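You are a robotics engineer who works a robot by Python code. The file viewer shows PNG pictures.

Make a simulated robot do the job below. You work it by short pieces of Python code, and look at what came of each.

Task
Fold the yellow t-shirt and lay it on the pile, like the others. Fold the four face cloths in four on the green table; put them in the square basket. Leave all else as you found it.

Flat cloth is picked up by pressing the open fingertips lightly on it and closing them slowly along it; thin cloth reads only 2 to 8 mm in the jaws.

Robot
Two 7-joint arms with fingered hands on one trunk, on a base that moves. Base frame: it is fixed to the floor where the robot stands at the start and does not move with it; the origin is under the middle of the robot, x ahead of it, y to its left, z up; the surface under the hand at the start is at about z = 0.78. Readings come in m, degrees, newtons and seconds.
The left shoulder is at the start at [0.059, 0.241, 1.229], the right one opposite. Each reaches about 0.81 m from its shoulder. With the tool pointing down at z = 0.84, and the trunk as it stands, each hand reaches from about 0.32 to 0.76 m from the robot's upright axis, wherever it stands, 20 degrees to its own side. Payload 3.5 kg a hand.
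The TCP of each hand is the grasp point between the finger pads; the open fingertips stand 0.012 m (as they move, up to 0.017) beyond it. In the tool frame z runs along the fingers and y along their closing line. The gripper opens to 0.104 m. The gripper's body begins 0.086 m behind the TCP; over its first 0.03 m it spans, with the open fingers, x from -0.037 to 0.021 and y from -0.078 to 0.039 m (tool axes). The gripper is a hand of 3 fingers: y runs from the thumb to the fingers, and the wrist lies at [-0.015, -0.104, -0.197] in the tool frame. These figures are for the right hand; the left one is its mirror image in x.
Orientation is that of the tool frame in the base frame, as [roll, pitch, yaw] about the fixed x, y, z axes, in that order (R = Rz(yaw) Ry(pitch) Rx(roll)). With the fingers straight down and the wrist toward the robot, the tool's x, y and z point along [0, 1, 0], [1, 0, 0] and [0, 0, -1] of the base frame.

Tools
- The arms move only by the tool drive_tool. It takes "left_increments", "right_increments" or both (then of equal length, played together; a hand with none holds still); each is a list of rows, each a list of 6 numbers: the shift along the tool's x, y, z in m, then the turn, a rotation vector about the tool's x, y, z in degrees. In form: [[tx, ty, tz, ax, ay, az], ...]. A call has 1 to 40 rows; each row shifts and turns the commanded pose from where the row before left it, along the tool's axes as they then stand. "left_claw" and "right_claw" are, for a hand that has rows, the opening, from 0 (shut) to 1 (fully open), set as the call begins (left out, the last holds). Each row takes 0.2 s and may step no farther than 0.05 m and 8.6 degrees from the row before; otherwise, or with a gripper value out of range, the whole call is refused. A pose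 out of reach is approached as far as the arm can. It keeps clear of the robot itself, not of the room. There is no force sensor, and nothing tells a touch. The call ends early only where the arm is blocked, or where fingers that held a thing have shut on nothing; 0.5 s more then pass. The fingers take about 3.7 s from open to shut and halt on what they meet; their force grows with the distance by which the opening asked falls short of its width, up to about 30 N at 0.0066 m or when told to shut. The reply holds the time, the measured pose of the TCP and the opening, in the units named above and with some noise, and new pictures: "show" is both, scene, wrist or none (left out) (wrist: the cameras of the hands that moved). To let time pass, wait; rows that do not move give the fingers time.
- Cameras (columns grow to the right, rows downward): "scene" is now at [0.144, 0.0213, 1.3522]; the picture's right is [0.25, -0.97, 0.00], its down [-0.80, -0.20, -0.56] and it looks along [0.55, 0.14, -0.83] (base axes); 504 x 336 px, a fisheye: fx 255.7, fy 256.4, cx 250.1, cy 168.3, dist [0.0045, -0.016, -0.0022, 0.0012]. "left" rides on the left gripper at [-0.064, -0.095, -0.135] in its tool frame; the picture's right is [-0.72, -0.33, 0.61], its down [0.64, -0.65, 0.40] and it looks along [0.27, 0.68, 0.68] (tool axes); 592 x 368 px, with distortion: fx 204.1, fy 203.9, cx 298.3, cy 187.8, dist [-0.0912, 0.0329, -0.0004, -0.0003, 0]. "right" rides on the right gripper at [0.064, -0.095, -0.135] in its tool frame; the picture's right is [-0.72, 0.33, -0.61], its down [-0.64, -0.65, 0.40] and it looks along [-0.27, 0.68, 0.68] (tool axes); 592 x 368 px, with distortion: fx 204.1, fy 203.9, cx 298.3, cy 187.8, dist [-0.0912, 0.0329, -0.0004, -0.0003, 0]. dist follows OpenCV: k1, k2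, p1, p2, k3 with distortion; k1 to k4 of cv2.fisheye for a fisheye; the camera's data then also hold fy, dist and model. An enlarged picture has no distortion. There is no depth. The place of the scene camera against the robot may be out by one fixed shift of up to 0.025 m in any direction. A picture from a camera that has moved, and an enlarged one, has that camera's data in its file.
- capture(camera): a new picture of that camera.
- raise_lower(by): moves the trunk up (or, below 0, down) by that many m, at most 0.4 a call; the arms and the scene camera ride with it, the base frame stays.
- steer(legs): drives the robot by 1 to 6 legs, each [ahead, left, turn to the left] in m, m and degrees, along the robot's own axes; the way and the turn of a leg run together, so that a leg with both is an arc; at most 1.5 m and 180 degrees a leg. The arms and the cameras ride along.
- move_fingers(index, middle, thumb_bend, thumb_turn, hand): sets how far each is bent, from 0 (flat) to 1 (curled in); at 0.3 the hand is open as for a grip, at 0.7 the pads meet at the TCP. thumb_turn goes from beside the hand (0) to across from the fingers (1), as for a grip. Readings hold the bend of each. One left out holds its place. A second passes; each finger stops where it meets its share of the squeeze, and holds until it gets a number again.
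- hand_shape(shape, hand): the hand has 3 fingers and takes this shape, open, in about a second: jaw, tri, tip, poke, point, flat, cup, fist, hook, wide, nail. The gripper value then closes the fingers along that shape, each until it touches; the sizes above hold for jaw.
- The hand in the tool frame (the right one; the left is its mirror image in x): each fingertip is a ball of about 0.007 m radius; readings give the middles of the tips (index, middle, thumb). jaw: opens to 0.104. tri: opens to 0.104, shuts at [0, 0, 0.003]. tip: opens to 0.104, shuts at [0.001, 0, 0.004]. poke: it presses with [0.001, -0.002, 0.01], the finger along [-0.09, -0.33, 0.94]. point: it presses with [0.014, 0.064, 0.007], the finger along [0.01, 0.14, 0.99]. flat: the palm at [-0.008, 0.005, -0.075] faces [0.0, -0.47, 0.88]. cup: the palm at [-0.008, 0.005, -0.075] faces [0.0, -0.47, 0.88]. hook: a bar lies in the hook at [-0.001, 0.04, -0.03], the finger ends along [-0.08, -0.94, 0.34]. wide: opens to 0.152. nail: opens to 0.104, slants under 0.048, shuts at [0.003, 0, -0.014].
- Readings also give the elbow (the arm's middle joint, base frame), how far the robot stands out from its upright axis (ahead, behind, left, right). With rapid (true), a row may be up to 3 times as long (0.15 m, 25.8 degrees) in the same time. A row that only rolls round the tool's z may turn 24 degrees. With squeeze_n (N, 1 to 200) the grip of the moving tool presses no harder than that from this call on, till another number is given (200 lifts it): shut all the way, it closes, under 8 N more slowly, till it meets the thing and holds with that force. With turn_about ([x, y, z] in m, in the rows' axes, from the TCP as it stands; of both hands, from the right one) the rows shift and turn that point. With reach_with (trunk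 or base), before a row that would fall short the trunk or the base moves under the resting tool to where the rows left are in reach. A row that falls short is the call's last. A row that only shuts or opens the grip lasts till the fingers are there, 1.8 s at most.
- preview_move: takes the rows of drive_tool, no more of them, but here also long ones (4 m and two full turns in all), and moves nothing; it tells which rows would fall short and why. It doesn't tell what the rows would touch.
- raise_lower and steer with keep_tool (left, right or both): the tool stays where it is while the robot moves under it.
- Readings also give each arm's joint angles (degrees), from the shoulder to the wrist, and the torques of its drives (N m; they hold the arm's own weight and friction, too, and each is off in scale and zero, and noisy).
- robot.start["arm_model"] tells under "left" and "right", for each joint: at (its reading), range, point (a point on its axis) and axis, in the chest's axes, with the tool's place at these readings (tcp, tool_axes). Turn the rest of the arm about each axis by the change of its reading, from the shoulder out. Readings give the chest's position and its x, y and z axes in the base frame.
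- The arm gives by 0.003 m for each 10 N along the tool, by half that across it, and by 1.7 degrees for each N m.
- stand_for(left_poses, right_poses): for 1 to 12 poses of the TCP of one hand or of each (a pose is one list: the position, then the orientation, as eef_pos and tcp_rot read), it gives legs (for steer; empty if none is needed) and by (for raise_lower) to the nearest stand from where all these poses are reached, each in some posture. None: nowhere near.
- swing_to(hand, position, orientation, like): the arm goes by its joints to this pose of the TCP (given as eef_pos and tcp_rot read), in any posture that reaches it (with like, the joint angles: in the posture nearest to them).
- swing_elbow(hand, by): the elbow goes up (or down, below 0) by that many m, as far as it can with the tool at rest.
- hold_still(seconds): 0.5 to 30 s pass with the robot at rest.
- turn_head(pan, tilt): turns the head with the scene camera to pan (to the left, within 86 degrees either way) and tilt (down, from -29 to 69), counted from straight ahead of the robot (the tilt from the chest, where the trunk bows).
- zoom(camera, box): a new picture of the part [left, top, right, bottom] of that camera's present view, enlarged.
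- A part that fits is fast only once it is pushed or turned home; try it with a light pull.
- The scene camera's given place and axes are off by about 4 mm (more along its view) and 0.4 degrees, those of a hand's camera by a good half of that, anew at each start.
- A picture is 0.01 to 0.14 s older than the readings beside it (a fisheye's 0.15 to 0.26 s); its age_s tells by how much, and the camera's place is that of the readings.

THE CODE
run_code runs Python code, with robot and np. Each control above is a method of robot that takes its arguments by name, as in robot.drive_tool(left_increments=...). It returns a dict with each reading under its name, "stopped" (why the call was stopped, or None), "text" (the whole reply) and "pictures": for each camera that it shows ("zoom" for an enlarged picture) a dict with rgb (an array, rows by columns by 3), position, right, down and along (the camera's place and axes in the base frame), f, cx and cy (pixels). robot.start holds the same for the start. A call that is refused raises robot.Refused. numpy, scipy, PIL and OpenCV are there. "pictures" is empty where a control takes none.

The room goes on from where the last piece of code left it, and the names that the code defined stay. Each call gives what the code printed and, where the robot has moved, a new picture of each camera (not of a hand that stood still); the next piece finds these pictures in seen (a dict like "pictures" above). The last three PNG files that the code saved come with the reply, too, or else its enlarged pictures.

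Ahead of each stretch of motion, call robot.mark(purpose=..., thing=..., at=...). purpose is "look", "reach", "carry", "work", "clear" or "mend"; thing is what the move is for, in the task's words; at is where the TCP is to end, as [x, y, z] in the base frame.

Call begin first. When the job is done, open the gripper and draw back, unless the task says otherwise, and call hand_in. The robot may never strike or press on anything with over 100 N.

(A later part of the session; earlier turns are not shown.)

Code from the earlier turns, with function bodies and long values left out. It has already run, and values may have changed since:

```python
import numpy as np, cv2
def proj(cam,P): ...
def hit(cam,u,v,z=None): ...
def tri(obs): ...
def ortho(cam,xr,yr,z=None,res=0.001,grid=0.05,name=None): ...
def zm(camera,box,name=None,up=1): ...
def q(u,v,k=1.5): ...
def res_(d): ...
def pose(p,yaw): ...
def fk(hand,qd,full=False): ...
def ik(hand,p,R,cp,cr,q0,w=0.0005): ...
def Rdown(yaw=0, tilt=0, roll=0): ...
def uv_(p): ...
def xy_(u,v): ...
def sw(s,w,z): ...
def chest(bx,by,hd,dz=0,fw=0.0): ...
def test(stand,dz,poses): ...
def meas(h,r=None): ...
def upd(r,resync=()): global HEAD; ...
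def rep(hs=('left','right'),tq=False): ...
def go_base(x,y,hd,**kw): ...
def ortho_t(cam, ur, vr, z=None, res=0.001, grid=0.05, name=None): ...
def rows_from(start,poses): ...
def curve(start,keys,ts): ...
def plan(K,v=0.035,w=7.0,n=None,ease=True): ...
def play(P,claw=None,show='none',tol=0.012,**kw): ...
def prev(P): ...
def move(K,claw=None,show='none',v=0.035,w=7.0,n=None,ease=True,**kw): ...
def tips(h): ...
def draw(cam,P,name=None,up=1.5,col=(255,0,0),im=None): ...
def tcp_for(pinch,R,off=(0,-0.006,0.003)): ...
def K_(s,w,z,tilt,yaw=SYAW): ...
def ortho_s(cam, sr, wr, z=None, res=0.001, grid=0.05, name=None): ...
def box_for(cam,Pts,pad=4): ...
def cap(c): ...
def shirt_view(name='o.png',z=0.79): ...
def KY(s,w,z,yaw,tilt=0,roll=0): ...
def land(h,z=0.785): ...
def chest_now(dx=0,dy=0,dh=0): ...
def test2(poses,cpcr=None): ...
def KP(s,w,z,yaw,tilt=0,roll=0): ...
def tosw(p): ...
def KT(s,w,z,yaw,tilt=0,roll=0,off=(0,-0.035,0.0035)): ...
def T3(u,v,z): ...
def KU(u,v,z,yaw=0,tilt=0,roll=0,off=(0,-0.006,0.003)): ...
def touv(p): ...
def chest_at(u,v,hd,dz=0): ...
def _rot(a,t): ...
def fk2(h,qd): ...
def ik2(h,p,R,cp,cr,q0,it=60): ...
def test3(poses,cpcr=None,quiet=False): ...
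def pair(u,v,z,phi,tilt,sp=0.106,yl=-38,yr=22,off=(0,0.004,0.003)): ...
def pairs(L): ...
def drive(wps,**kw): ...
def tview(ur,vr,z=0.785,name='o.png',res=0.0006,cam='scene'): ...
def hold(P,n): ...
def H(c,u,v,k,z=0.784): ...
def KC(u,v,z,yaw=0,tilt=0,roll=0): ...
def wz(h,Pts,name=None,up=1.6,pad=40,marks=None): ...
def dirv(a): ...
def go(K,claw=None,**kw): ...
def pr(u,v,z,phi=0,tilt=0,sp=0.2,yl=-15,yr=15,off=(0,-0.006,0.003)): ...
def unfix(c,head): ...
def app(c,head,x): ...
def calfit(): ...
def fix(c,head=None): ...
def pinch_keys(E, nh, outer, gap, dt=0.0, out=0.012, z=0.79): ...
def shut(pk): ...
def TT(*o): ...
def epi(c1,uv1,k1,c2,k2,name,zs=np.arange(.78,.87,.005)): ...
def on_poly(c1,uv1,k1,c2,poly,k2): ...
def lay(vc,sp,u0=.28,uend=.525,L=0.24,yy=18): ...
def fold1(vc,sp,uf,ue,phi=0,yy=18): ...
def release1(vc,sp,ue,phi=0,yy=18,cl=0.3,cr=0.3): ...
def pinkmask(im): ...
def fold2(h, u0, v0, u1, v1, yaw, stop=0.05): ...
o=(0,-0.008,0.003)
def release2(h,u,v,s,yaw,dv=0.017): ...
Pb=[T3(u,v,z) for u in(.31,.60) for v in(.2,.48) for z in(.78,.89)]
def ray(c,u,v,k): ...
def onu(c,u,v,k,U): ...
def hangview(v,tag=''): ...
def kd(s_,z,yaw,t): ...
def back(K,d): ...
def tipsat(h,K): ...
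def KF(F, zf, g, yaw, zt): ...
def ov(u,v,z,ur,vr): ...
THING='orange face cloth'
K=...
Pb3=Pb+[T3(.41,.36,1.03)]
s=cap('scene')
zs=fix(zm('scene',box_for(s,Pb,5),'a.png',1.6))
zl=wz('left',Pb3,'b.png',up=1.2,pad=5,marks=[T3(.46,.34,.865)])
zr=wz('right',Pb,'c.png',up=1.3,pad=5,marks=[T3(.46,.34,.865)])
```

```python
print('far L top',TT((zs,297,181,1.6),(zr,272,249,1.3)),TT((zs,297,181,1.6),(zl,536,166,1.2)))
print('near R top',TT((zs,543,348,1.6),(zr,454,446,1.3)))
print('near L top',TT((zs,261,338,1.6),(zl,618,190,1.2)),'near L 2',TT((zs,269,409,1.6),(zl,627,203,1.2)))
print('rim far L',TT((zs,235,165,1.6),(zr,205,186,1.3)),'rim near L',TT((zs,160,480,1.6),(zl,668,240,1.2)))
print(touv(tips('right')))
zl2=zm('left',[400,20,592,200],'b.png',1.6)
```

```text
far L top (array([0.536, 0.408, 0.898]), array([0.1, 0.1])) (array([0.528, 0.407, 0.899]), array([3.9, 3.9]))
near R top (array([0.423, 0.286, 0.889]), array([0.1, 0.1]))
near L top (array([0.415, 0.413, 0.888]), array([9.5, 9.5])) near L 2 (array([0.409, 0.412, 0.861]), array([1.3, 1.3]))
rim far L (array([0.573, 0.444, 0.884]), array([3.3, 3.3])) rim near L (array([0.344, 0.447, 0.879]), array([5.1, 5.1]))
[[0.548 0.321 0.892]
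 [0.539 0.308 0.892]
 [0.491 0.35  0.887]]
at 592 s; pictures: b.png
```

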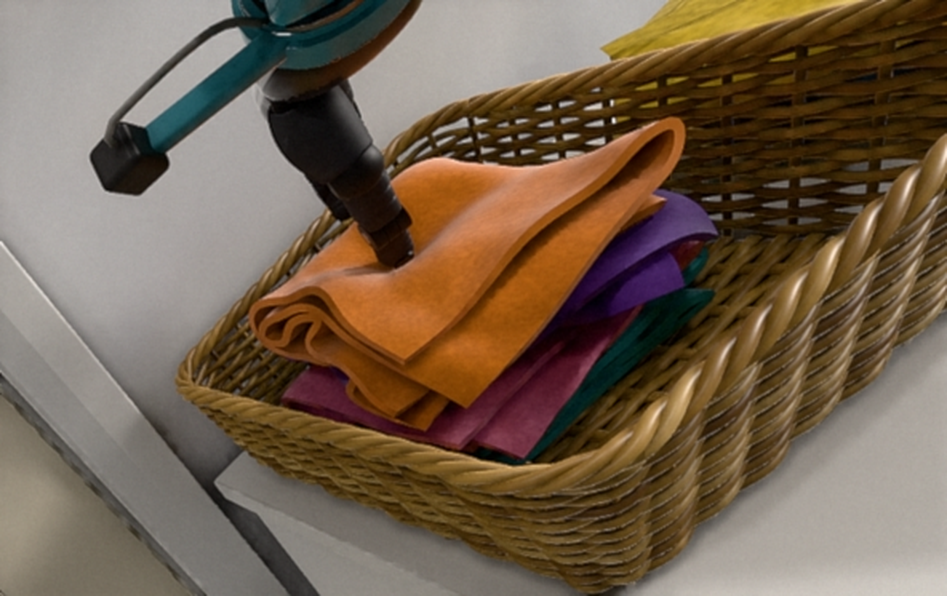

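```python
robot.mark(purpose='clear',thing=THING,at=[float(x) for x in T3(.33,.06,1.0)])
go({'right':[KU(.506,.337,.915,-31,6,0,off=o),KU(.497,.332,.94,-26,9,0,off=o)]},v=0.014,ease=False); rep(('right',))
s=cap('scene'); zs=fix(zm('scene',box_for(s,Pb,5),'a.png',1.6))
zl2=zm('left',[400,20,592,200],'b.png',1.6)
zr=wz('right',Pb,'c.png',up=1.3,pad=5,marks=[T3(.46,.34,.885)])
```

```text
right [0.6599 0.7857 0.944 ] off [ 0.2  0.1 -0.2] rot 0.2 gap 0.0505 q [100, -8, -89, 52, 43, -87, 87] elb [0.448, 0.516, 1.122]
t 593.7 base [0.0293, 0.5401, 20.3] chest [0.0941, 0.5677, 1.13] [0.9203, 0.3382, -0.1964]
at 594 s; pictures: scene, right, a.png, b.png, c.png
```

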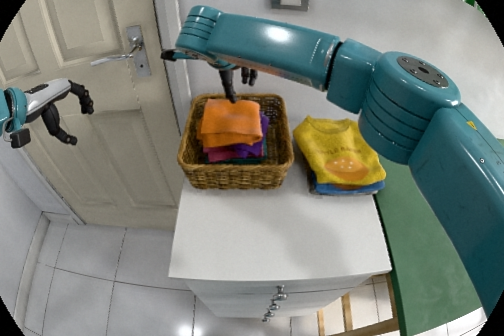

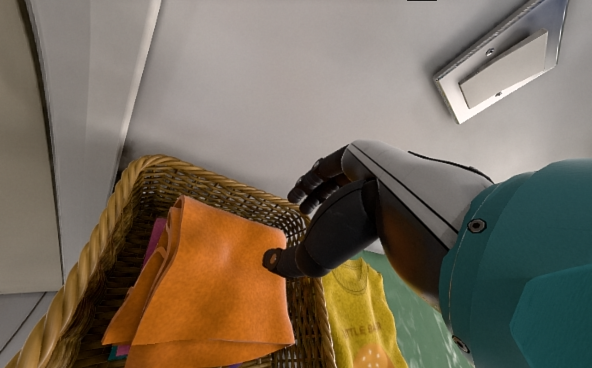

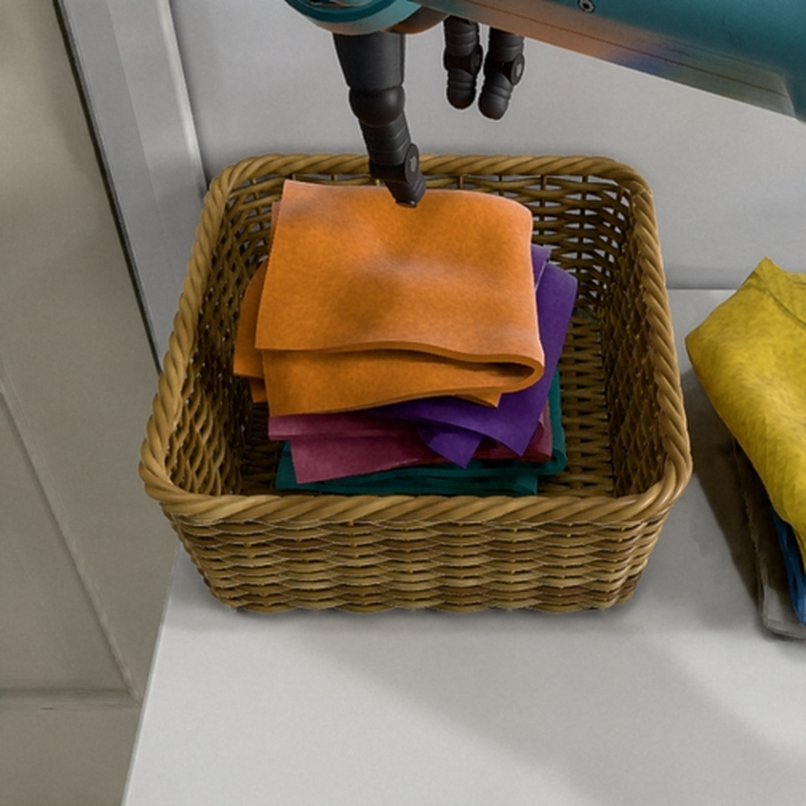

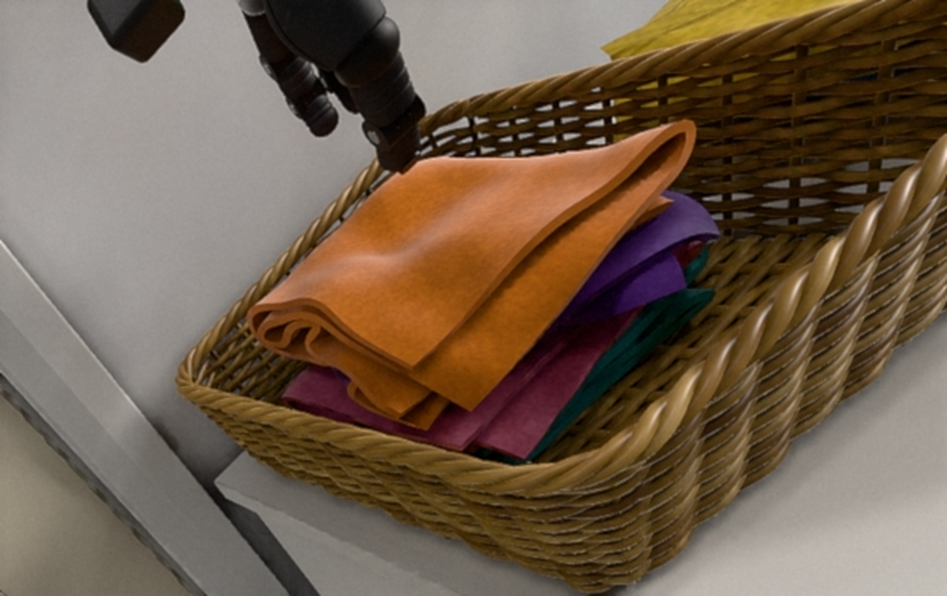

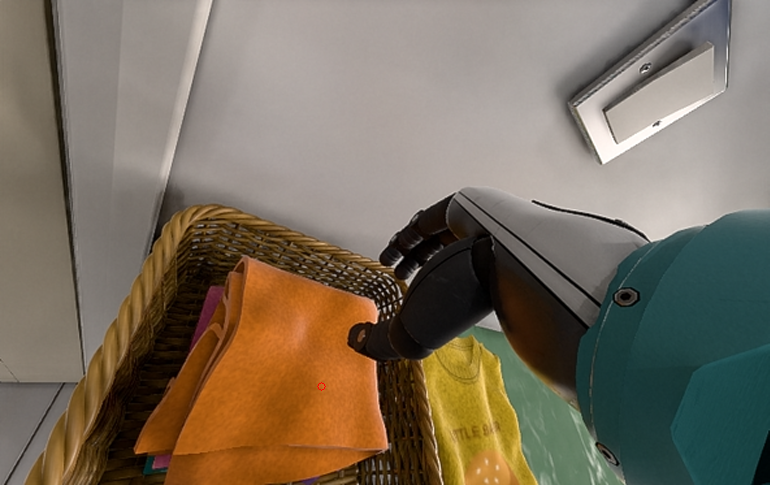

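```python
Q=[TT((zs,*a,1.6),(zl2,*b,1.6)) for a,b in [((256,347),(414,367)),((272,414),(472,410)),((253,402),(426,428)),((235,375),(398,418))]]
for x in Q: print(x)
Qp=np.array([x[0] for x in Q]); print('spread',max(np.linalg.norm(a[:2]-b[:2]) for a in Qp for b in Qp))
print(TT((zs,285,181,1.6),(zl2,250,315,1.6)),TT((zs,544,366,1.6),(zl2,693,125,1.6)))
```

```text
(array([0.423, 0.414, 0.886]), array([1.1, 1.1]))
(array([0.411, 0.409, 0.856]), array([1.1, 1.1]))
(array([0.424, 0.421, 0.852]), array([0.2, 0.2]))
(array([0.428, 0.427, 0.865]), array([0.4, 0.4]))
spread 0.024758836806279917
(array([0.522, 0.41 , 0.905]), array([1.4, 1.4])) (array([0.411, 0.285, 0.887]), array([2.1, 2.1]))
at 594 s; pictures: none, as the robot has not moved
```

```python
robot.mark(purpose='clear',thing='face cloths',at=[float(x) for x in T3(.325,.03,1.02)])
K={'right':[KC(.47,.30,.975,-16,12),KC(.40,.18,1.01,-2,15),KC(.325,.03,1.02,10,16)],'left':[KC(.332,.62,1.0,-10,16),KC(.326,.62,1.0,-10,16),KC(.32,.62,1.0,-10,16)]}
go(K,v=0.032,claw={'left':1.0,'right':1.0}); rep()
Pall=[T3(u,v,z) for u in(.29,.60) for v in(-.04,.48) for z in(.78,.90)]
s=cap('scene'); zs=fix(zm('scene',box_for(s,Pall,3),'a.png',1.9))
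Ps=[T3(u,v,z) for u in(.30,.58) for v in(-.03,.22) for z in(.78,.87)]
zr=wz('right',Ps+Pb,'c.png',up=1.6,pad=5,marks=[T3(.46,.34,.885)])
zt_=fix(zm('scene',box_for(s,Ps,3),'b.png',1.6))
```

```text
left [0.3881 0.9963 0.9997] off [ 0.2 -0.6 -0.3] rot 0.4 gap 0.096 q [94, 85, -74, 135, 57, -57, 50] elb [-0.021, 1.099, 1.127]
right [0.5928 0.4447 1.0206] off [-0.6  0.9  0.6] rot 0.4 gap 0.1039 q [107, 82, -83, 135, 60, -61, 52] elb [0.364, 0.097, 1.136]
t 596.7 base [0.0293, 0.5401, 20.3] chest [0.0938, 0.5673, 1.1301] [0.9204, 0.3383, -0.1961]
at 598 s; pictures: scene, right, left, a.png, c.png, b.png
```

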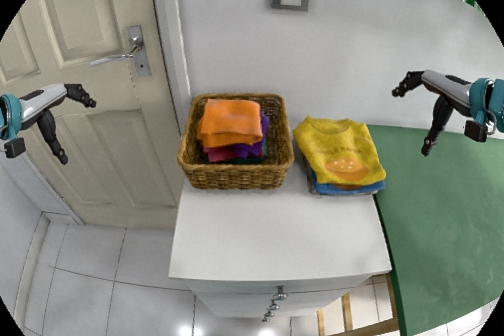

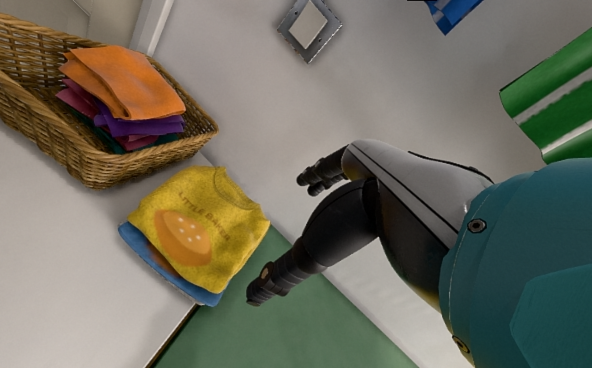

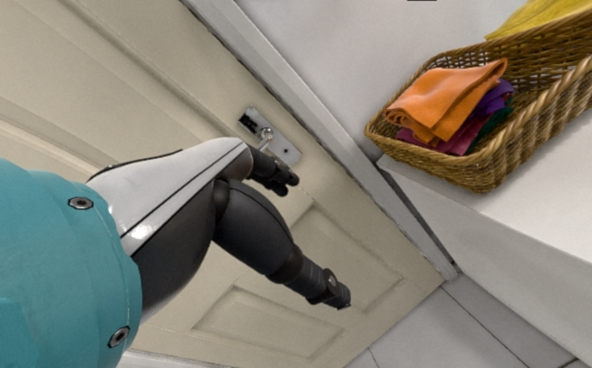

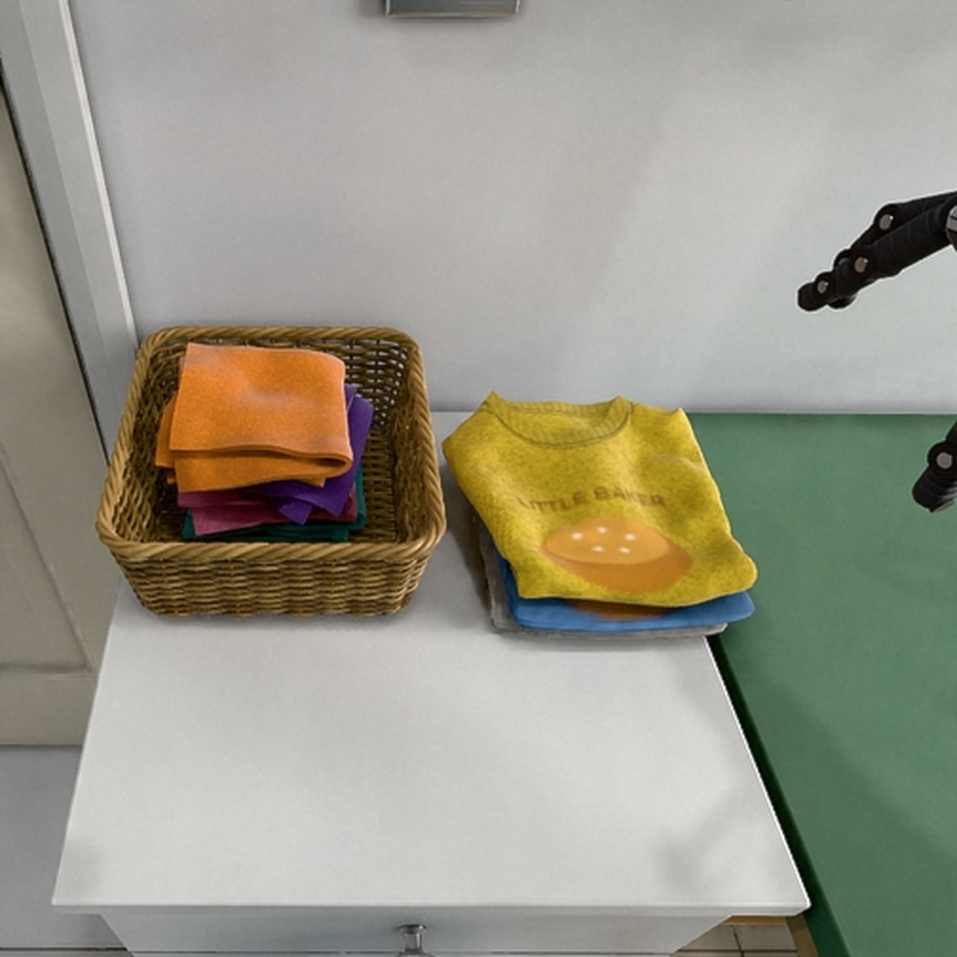

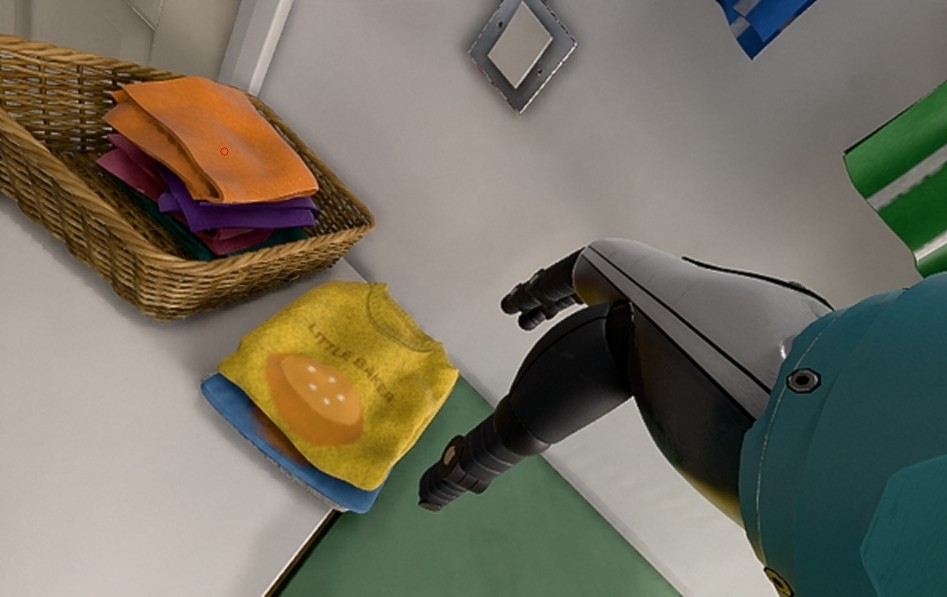

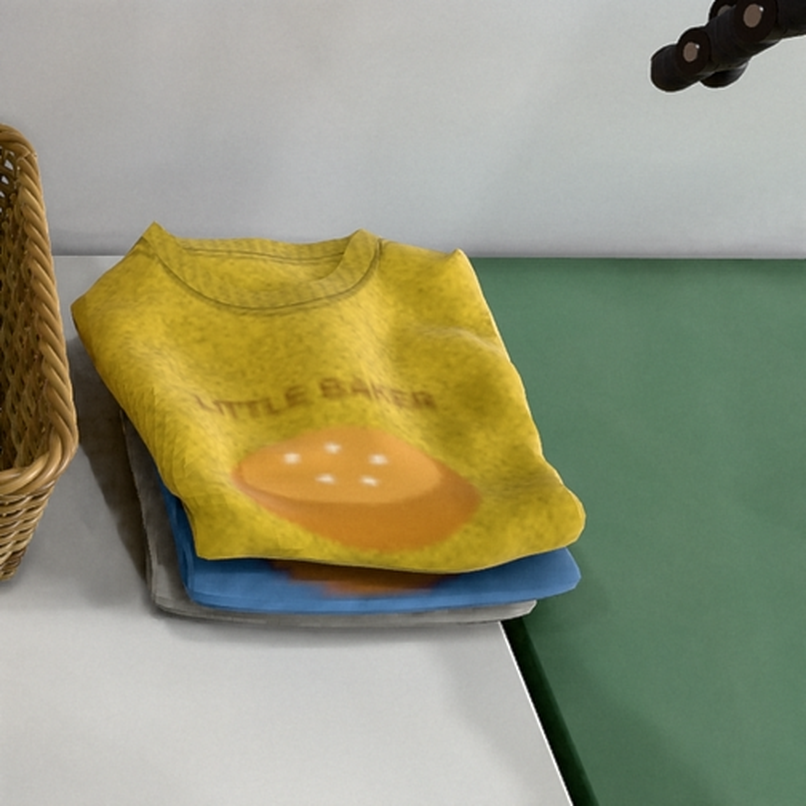

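Request:
hand_in()

```text
Handed in.
```

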